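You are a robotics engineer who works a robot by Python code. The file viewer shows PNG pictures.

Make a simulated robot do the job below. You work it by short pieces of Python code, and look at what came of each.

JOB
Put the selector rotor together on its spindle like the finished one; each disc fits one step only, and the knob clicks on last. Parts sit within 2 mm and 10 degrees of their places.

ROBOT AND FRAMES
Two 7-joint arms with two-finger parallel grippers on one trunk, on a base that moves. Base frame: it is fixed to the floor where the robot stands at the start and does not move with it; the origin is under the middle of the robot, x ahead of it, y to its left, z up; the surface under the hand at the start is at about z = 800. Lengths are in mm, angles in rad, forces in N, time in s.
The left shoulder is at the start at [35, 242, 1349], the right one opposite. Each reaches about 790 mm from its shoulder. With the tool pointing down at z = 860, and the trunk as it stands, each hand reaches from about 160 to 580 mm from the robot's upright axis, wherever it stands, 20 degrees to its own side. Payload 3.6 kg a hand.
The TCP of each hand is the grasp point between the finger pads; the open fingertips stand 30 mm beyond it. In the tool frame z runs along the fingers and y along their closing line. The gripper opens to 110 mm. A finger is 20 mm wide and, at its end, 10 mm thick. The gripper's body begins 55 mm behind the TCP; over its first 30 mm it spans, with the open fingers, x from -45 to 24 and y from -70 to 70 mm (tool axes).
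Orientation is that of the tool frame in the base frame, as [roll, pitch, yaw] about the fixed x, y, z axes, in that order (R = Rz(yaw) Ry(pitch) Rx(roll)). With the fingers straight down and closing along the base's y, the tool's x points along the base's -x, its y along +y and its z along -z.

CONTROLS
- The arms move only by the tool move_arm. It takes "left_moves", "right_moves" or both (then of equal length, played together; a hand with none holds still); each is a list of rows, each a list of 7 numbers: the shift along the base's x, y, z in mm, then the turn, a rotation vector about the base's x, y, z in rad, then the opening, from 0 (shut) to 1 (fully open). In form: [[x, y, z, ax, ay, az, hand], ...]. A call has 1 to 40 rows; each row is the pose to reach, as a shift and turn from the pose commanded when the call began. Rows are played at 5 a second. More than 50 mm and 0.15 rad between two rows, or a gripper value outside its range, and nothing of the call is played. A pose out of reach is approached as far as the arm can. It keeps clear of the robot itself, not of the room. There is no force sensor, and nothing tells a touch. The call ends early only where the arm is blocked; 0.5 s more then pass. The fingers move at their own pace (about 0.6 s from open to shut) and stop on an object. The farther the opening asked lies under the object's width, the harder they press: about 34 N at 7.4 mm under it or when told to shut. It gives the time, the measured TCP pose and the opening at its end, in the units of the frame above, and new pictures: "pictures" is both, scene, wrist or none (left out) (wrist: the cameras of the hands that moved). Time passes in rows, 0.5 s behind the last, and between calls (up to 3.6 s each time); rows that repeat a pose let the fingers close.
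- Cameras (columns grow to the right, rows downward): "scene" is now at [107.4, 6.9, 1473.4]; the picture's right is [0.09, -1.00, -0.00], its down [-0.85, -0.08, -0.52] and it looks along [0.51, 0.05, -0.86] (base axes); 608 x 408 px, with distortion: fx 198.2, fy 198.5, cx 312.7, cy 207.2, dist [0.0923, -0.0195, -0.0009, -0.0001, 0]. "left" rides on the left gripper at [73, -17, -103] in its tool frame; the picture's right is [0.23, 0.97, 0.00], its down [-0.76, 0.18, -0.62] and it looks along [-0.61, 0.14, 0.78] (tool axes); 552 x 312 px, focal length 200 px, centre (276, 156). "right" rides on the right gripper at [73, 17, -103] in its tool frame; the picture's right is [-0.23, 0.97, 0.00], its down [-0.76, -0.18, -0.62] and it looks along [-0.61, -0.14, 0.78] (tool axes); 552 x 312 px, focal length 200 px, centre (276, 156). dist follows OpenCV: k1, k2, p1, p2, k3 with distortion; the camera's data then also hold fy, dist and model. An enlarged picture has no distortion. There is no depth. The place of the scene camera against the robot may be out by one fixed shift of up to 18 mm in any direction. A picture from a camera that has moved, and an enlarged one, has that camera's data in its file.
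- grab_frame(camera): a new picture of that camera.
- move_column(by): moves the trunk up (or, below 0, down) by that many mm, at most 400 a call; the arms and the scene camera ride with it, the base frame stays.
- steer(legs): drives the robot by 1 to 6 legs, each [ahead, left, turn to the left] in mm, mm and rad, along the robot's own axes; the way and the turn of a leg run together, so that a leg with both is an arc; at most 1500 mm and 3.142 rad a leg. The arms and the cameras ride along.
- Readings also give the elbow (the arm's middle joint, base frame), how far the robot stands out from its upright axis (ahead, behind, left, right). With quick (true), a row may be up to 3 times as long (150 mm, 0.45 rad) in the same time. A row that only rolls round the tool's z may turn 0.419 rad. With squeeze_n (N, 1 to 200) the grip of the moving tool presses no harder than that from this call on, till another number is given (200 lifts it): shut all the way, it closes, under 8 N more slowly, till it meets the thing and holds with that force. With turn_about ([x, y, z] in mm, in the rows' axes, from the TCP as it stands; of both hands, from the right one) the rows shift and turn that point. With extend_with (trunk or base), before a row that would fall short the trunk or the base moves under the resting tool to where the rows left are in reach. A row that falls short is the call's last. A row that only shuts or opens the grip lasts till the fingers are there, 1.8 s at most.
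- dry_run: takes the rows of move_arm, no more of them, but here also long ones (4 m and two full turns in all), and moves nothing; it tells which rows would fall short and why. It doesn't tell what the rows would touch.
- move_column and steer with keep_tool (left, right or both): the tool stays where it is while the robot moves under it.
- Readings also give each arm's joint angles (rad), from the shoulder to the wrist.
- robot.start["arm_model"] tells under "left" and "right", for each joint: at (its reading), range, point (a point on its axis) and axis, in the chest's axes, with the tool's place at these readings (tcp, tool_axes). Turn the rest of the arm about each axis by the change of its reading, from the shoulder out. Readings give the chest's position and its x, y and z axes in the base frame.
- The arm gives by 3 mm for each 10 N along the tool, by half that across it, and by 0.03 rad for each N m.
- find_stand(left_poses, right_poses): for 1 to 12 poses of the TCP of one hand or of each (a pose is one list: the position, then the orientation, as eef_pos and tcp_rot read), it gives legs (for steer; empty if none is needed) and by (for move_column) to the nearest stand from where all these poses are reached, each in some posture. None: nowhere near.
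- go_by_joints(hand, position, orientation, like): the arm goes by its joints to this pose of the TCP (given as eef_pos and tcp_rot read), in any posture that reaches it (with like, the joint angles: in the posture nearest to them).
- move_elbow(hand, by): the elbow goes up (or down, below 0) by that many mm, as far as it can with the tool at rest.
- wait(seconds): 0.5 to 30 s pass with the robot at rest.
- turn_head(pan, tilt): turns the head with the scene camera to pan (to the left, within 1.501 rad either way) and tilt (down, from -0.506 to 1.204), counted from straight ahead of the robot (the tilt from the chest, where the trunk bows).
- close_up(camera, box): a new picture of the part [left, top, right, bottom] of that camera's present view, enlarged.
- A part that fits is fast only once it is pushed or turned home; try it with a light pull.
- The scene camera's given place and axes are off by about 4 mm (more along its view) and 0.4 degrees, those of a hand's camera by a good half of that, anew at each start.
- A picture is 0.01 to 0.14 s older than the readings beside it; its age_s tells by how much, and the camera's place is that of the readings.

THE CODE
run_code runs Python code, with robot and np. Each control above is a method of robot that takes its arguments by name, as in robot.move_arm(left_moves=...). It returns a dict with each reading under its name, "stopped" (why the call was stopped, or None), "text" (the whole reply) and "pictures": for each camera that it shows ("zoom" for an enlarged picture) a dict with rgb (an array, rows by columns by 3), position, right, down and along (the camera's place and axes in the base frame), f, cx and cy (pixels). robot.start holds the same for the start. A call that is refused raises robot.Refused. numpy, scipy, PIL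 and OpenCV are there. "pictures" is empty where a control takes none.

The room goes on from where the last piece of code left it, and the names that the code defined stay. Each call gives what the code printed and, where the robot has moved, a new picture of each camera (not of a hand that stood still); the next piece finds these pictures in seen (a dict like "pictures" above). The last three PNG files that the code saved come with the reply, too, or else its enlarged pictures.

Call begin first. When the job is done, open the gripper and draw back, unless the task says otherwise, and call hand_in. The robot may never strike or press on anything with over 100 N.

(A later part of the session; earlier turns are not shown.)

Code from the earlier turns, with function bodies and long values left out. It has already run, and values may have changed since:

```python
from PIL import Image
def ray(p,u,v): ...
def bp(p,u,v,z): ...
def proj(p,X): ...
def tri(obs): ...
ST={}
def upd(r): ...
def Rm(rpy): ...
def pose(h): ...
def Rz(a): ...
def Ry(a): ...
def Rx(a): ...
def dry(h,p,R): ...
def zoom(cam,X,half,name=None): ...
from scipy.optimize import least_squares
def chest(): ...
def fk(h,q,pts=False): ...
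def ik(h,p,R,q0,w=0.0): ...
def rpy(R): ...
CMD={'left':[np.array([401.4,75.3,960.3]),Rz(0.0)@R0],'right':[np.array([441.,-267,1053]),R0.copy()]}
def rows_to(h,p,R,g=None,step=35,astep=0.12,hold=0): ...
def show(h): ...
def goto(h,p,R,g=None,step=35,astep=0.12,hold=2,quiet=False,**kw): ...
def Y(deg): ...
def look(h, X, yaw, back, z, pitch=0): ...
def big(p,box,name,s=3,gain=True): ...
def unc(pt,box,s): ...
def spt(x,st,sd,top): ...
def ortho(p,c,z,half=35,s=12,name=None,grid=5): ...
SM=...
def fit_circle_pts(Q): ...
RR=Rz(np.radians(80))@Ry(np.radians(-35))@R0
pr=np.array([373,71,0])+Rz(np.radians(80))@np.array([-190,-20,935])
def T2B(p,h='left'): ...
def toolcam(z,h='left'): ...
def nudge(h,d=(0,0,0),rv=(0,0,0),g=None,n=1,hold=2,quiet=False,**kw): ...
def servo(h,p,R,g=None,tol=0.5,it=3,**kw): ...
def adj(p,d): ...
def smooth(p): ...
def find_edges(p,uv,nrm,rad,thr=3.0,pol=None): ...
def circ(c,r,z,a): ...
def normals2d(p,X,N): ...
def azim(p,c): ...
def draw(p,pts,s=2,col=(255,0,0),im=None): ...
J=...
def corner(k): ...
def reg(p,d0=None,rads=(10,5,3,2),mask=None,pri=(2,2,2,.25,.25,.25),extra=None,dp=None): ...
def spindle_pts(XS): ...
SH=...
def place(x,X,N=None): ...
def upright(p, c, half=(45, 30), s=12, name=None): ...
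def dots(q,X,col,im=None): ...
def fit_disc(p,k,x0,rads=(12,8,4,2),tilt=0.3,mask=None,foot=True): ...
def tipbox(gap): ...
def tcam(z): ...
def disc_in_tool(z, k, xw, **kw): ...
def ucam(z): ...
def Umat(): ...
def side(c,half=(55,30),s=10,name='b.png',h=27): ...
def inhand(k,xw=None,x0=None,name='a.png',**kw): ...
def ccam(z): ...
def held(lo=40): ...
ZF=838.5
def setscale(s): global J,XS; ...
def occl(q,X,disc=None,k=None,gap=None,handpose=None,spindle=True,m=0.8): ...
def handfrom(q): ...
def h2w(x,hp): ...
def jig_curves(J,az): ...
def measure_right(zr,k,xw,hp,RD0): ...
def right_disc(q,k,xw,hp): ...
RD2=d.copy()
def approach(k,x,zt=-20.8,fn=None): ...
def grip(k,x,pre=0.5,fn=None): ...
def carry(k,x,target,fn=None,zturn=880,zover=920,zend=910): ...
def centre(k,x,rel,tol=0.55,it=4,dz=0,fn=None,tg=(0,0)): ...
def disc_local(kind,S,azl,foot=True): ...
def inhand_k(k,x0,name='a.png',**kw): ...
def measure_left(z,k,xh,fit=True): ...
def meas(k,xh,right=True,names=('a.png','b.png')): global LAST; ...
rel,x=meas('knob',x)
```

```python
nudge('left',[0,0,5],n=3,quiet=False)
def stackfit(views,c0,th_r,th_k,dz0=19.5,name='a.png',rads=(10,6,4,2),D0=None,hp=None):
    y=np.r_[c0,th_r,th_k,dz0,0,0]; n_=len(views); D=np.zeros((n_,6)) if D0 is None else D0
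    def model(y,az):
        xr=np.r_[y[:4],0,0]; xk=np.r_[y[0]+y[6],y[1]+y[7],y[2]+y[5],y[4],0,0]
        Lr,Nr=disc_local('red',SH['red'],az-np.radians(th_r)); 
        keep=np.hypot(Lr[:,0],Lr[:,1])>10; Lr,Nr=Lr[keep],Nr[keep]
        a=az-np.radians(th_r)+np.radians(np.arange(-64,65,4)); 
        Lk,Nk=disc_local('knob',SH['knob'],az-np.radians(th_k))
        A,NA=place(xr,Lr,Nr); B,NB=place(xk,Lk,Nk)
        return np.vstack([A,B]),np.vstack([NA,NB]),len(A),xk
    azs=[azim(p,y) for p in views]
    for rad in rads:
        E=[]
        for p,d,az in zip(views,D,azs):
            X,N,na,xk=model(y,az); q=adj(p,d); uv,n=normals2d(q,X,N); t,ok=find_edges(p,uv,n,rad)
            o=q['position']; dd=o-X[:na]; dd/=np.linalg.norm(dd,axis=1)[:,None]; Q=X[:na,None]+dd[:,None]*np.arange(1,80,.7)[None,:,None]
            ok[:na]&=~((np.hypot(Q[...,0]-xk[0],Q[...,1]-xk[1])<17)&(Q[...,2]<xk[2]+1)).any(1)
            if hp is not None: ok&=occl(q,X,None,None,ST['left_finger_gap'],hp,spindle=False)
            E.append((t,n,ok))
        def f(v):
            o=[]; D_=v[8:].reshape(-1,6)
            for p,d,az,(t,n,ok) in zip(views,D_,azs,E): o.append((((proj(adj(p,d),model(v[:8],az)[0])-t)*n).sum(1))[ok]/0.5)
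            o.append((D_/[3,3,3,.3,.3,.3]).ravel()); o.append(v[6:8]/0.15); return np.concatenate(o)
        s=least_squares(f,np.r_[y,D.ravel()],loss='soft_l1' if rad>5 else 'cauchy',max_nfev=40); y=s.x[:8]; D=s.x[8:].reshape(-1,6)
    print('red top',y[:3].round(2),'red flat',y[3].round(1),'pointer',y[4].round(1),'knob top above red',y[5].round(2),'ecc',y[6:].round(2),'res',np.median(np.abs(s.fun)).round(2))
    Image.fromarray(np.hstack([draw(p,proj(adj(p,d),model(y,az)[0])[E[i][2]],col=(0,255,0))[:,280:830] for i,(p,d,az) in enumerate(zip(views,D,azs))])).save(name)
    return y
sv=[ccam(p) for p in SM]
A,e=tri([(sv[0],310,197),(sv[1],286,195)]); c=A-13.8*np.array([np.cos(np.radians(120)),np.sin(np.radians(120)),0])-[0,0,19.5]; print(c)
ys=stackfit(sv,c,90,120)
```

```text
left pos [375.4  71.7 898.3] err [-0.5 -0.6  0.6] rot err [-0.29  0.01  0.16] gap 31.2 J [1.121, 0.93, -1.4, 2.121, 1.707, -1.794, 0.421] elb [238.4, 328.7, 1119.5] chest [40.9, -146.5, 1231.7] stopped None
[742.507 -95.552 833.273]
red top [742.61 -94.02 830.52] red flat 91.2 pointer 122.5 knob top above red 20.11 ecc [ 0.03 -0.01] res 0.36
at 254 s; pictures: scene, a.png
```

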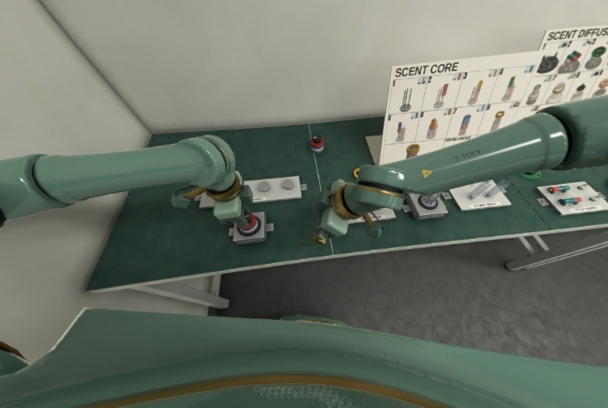

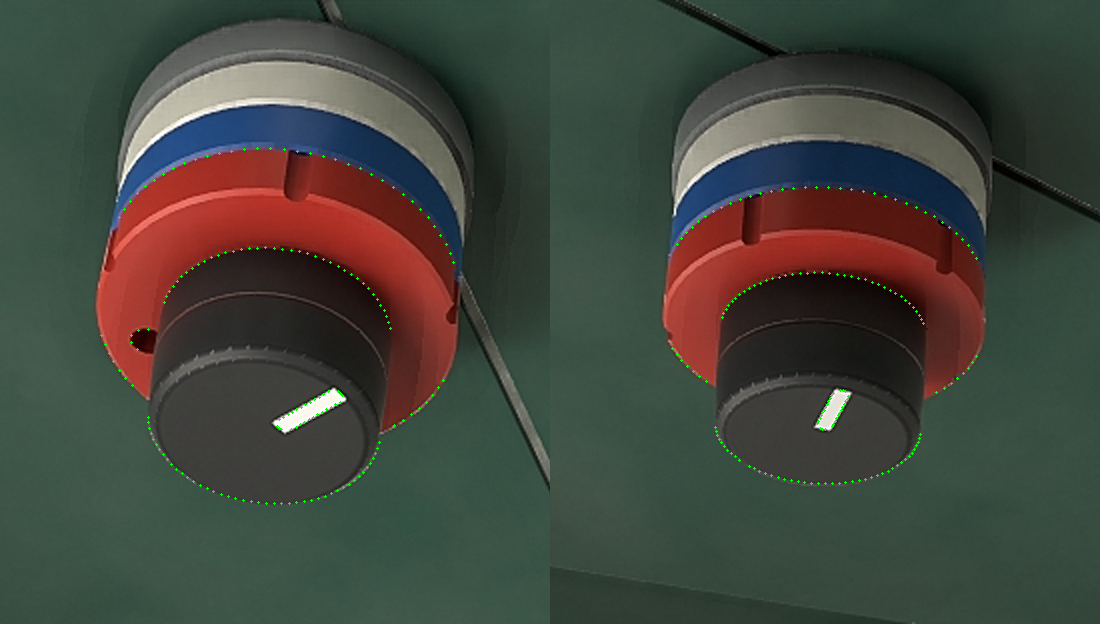

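```python
nudge('left',g=0.0,hold=4,squeeze_n=5)
nudge('left',[0,0,4],n=5,hold=4)
def measure_left(z,k,xh,fit=True):
    if fit: xh,e1,uvd=fit_disc(ucam(z),k,xh,rads=(10,6,3,2),tilt=1,foot=False)
    zc=ccam(z); gap=ST['left_finger_gap']
    def mask(q,X,uv):
        hp=handfrom(q); return occl(q,X,h2w(xh,hp),k,gap,hp,m=1.3)
    d,e,n,t=reg(zc,rads=(14,8,4,2),mask=mask,pri=(3,3,3,.3,.3,.3))
    q=adj(zc,d); hp=handfrom(q); xw=h2w(xh,hp)
    im=draw(z,uvd,col=(0,255,0)); im=draw(z,t,im=im)
    return xw,xh,hp,q,im,(d,e,n,e1)
rel,x2=meas('knob',x)
```

```text
left pos [375.5  71.7 898.3] err [-0.4 -0.6  0.6] rot err [-0.29  0.01  0.16] gap 31.7 J [1.121, 0.93, -1.4, 2.119, 1.707, -1.796, 0.421] elb [238.4, 328.7, 1119.5] chest [40.8, -146.5, 1231.8] stopped None
left pos [375.   71.2 898.4] err [-0.9 -1.1 -3.3] rot err [-0.31  0.07  0.27] gap 31.8 J [1.124, 0.929, -1.401, 2.121, 1.712, -1.801, 0.426] elb [242.1, 331.1, 1121.0] chest [39.7, -145.7, 1229.7] stopped None
knob hand [ -0.05  -0.14 -15.24  -2.33   0.77   1.46] | L [  0.24  -0.19  46.8  -77.65   0.48  -0.15] foot [ 0.29 -0.03 27.5 ] fit 0.08 84 0.14
      R [ -0.01  -0.15  47.03 -76.34   2.41  -0.74] 0.09 94
at 257 s; pictures: scene, a.png, b.png
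```

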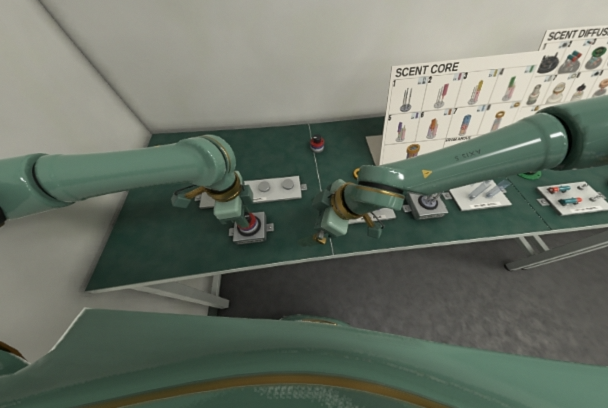

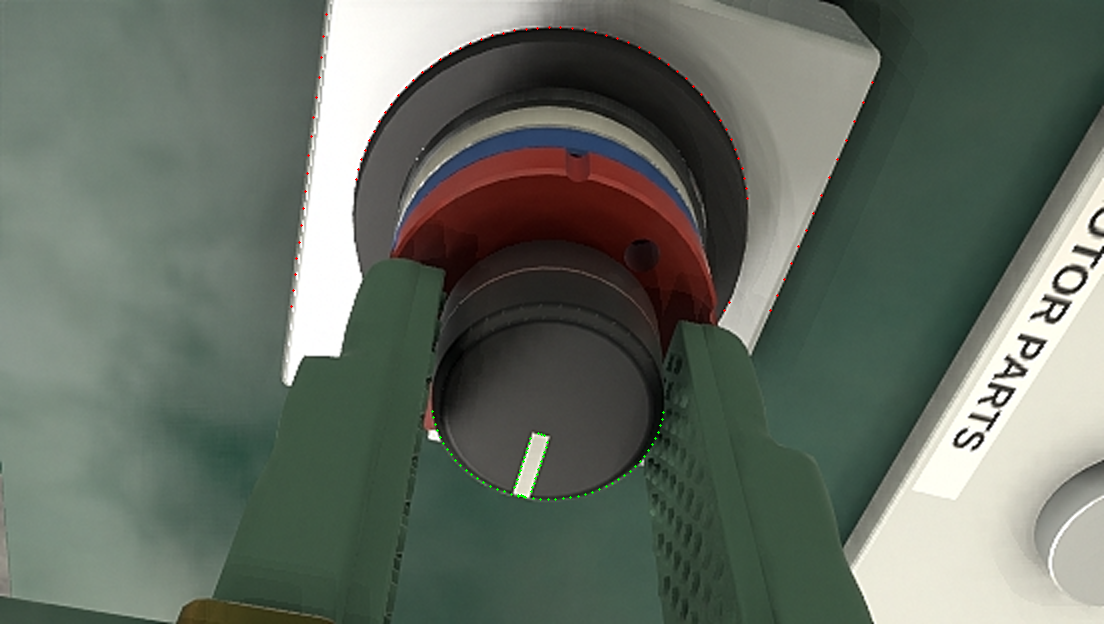

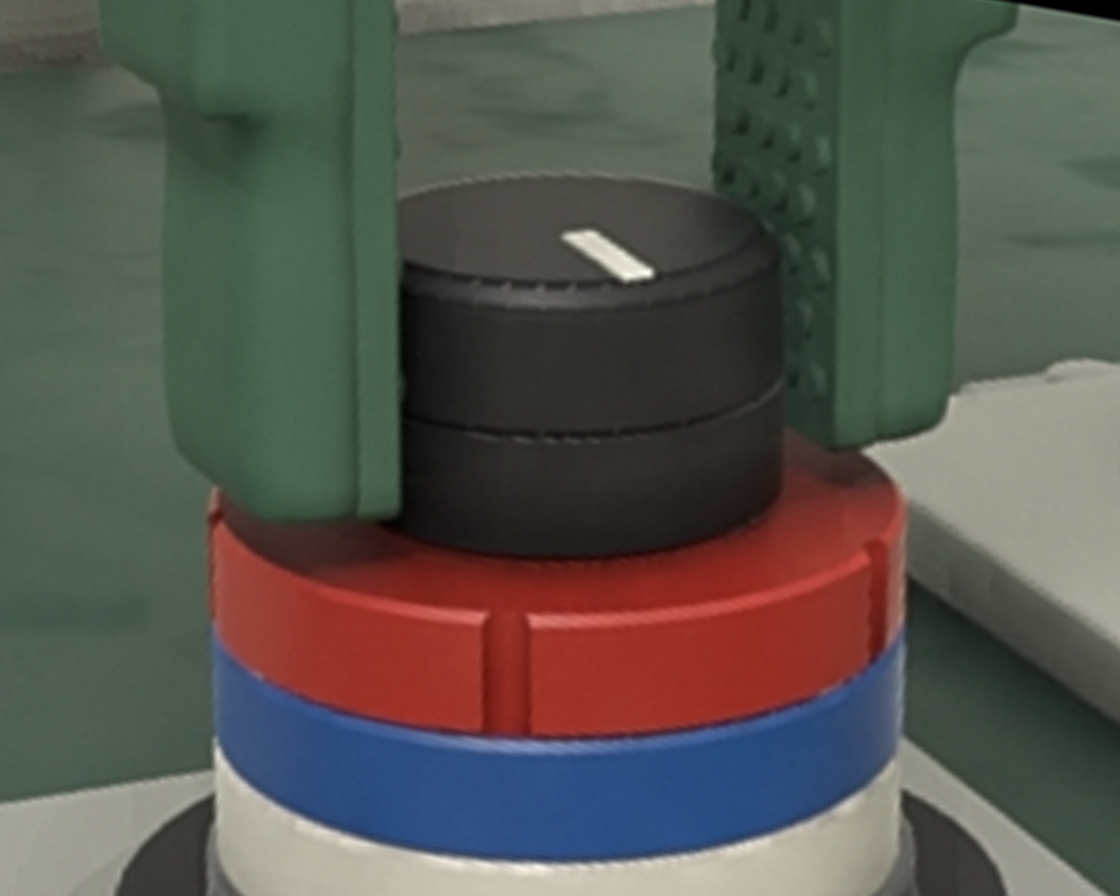

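```python
nudge('left',[0,0,-3],n=3,quiet=True)
nudge('left',g=0.36,hold=3,quiet=True); nudge('left',g=0.7,hold=3,squeeze_n=200)
nudge('left',[0,0,50],n=4)
FV=[]
for yaw in (-77,-10):
    p,R=look('left',[373,70,0],yaw,45,955); goto('left',p,R,g=1.0); FV.append(ccam(zoom('left',[373,70,862],30)))
yf=stackfit(FV,[373.5,70.5,864.5],-107.6,-77.8,dz0=20)
zr=zoom('right',[373,70,858],28); d,e,n,t=reg(zr,RD2,rads=(8,4,2),mask=lambda q,X,uv:occl(q,X),pri=(3,3,3,.2,.2,.2))
upright(adj(zr,d),[J[0],J[1],ZF+18],(42,36),12,'b.png');
```

```text
left pos [375.1  71.3 897.7] err [-0.8 -1.  -1. ] rot err [-0.05  0.02  0.16] gap 76.6 J [1.122, 0.925, -1.401, 2.112, 1.71, -1.799, 0.421] elb [241.4, 329.2, 1122.3] chest [39.6, -146.2, 1229.7] stopped None
left pos [374.9  71.  947.1] err [-1.  -1.3 -1.6] rot err [-0.05  0.02  0.16] gap 76.6 J [1.25, 0.953, -1.391, 2.187, 1.881, -1.894, 0.506] elb [246.8, 331.8, 1147.6] chest [39.7, -146.2, 1229.7] stopped None
left pos [360.9 113.3 954.4] err [-2.  -0.5 -0.6] rot err [-0.18 -0.25  0.36] gap 109.7 J [1.227, 1.103, -1.361, 2.251, 1.881, -1.866, 0.387] elb [211.0, 364.0, 1159.6] chest [41.1, -146.8, 1230.0] stopped None
left pos [326.9  75.9 953.4] err [-1.8 -1.9 -1.6] rot err [ 0.   -0.18  0.28] gap 109.7 J [1.316, 1.037, -1.503, 2.372, 1.85, -1.857, 1.754] elb [230.3, 349.0, 1162.1] chest [40.9, -146.6, 1230.0] stopped None
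red top [373.23  72.28 862.67] red flat -108.0 pointer -77.5 knob top above red 20.2 ecc [ 0.4  -0.18] res 0.51
at 266 s; pictures: scene, left, a.png, b.png
```

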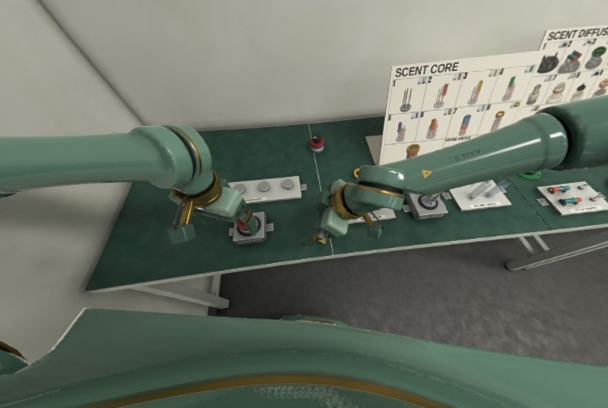

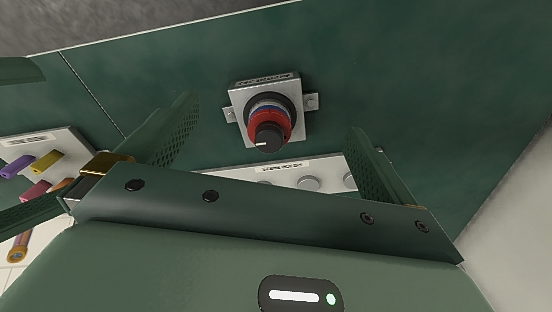

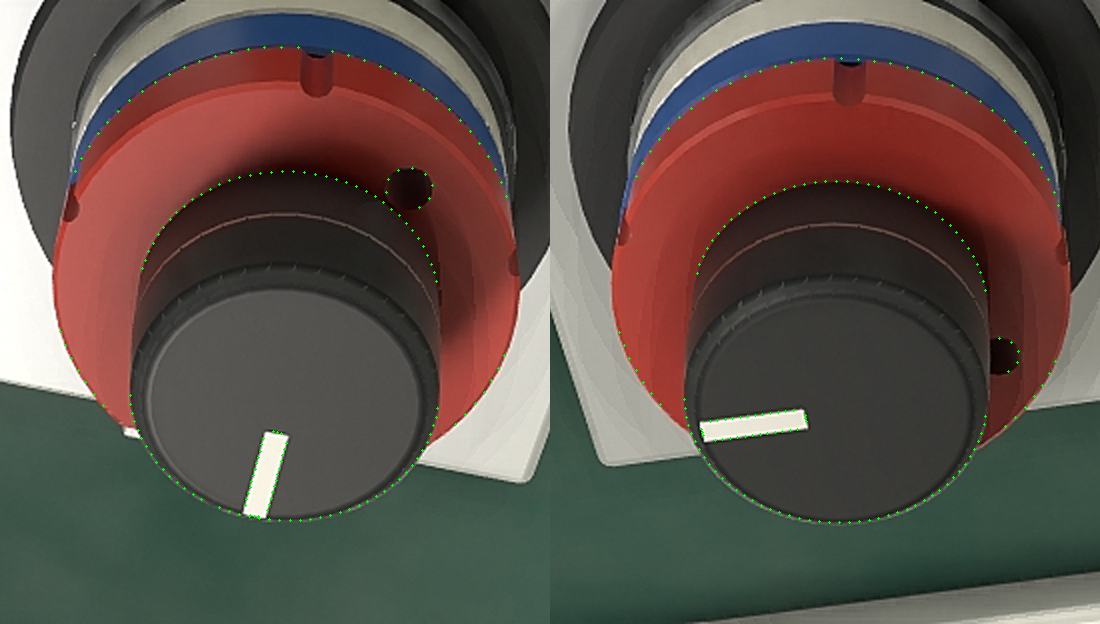

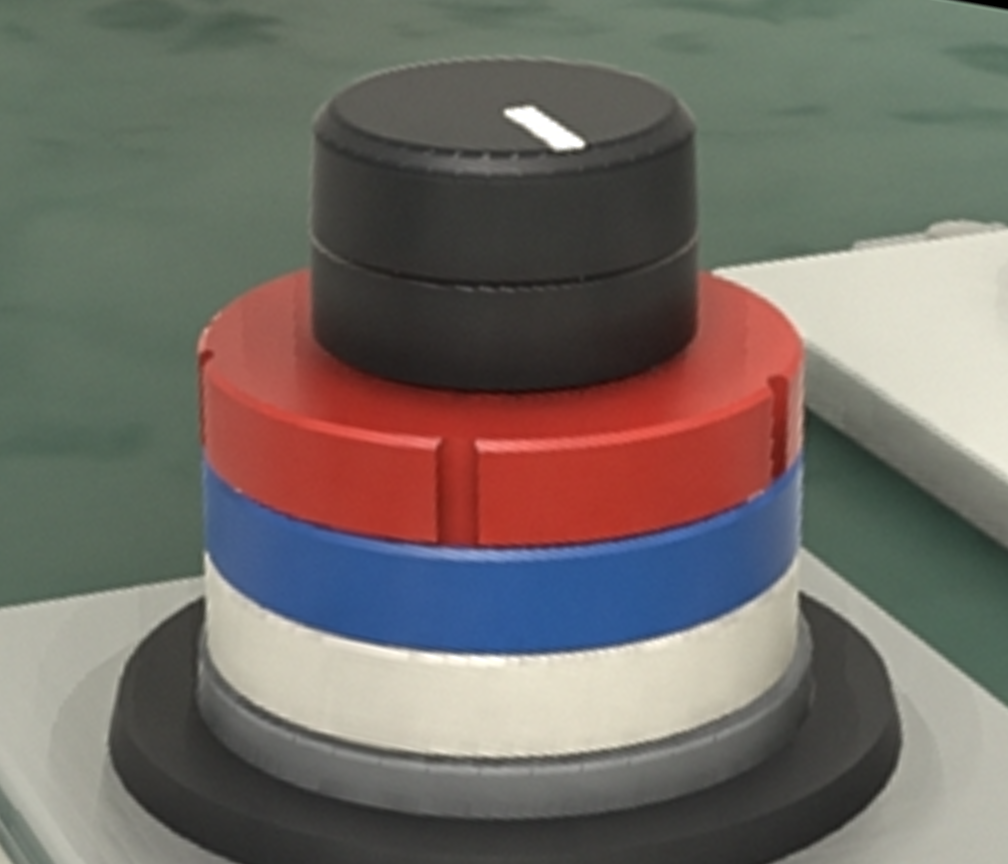

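```python
goto('left',[380,130,1060],Y(-10),g=1.0)
goto('right',pr+[10,-60,110],RR)
r=robot.close_up(camera='scene',box=[185,120,455,260]); Image.fromarray(r['pictures']['zoom']['rgb']).save('a.png')
r=robot.close_up(camera='scene',box=[215,195,285,250]); Image.fromarray(r['pictures']['zoom']['rgb']).save('b.png')
```

```text
left pos [ 380.8  130.1 1060.2] err [0.8 0.1 0.2] rot err [-0.05 -0.11 -0.  ] gap 109.7 J [1.607, 1.138, -1.403, 2.213, 2.293, -2.053, 1.592] elb [217.4, 365.4, 1221.1] chest [40.8, -146.6, 1230.0] stopped None
right pos [ 373.  -177.7 1043.1] err [ 3.3  1.9 -1.9] rot err [-0.09  0.09  0.07] gap 109.9 J [2.161, 0.559, -2.215, 2.246, -1.758, 0.508, -3.012] elb [313.5, -534.5, 1342.7] chest [40.7, -144.7, 1233.0] stopped None
at 269 s; pictures: scene, right, left, a.png, b.png
```

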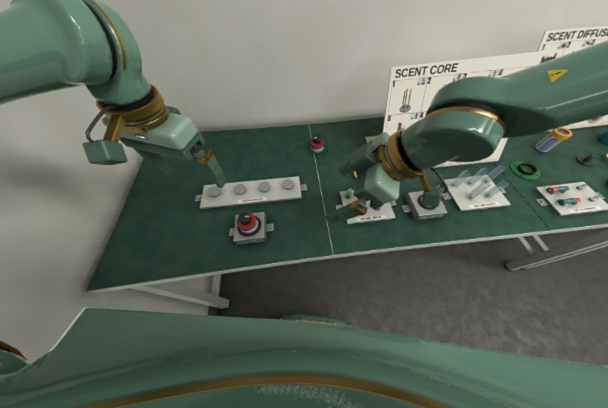

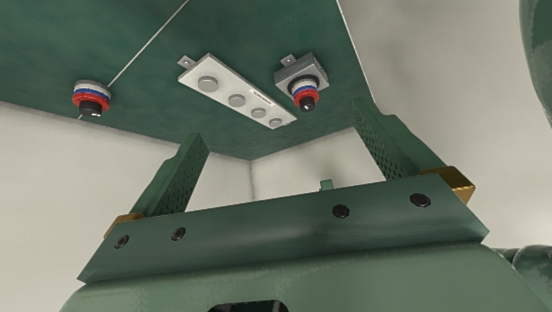

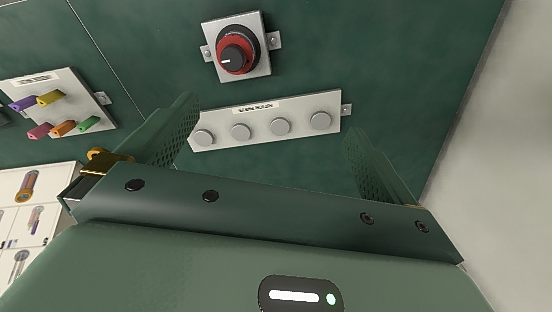

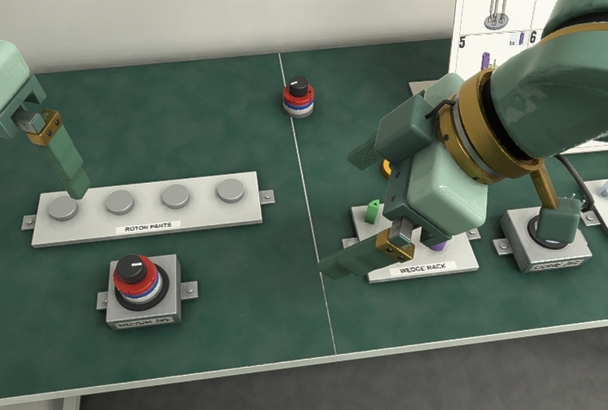

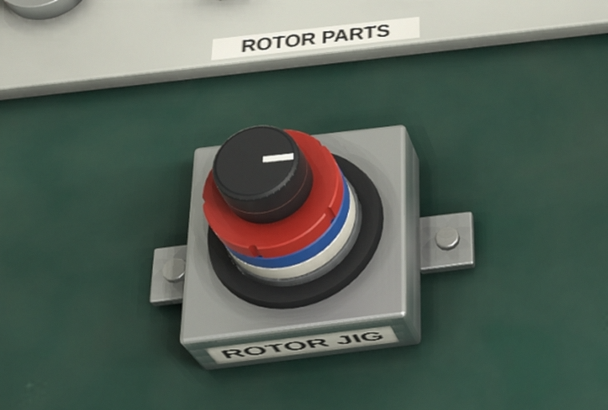

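Request:
hand_in()

```text
Handed in.
```

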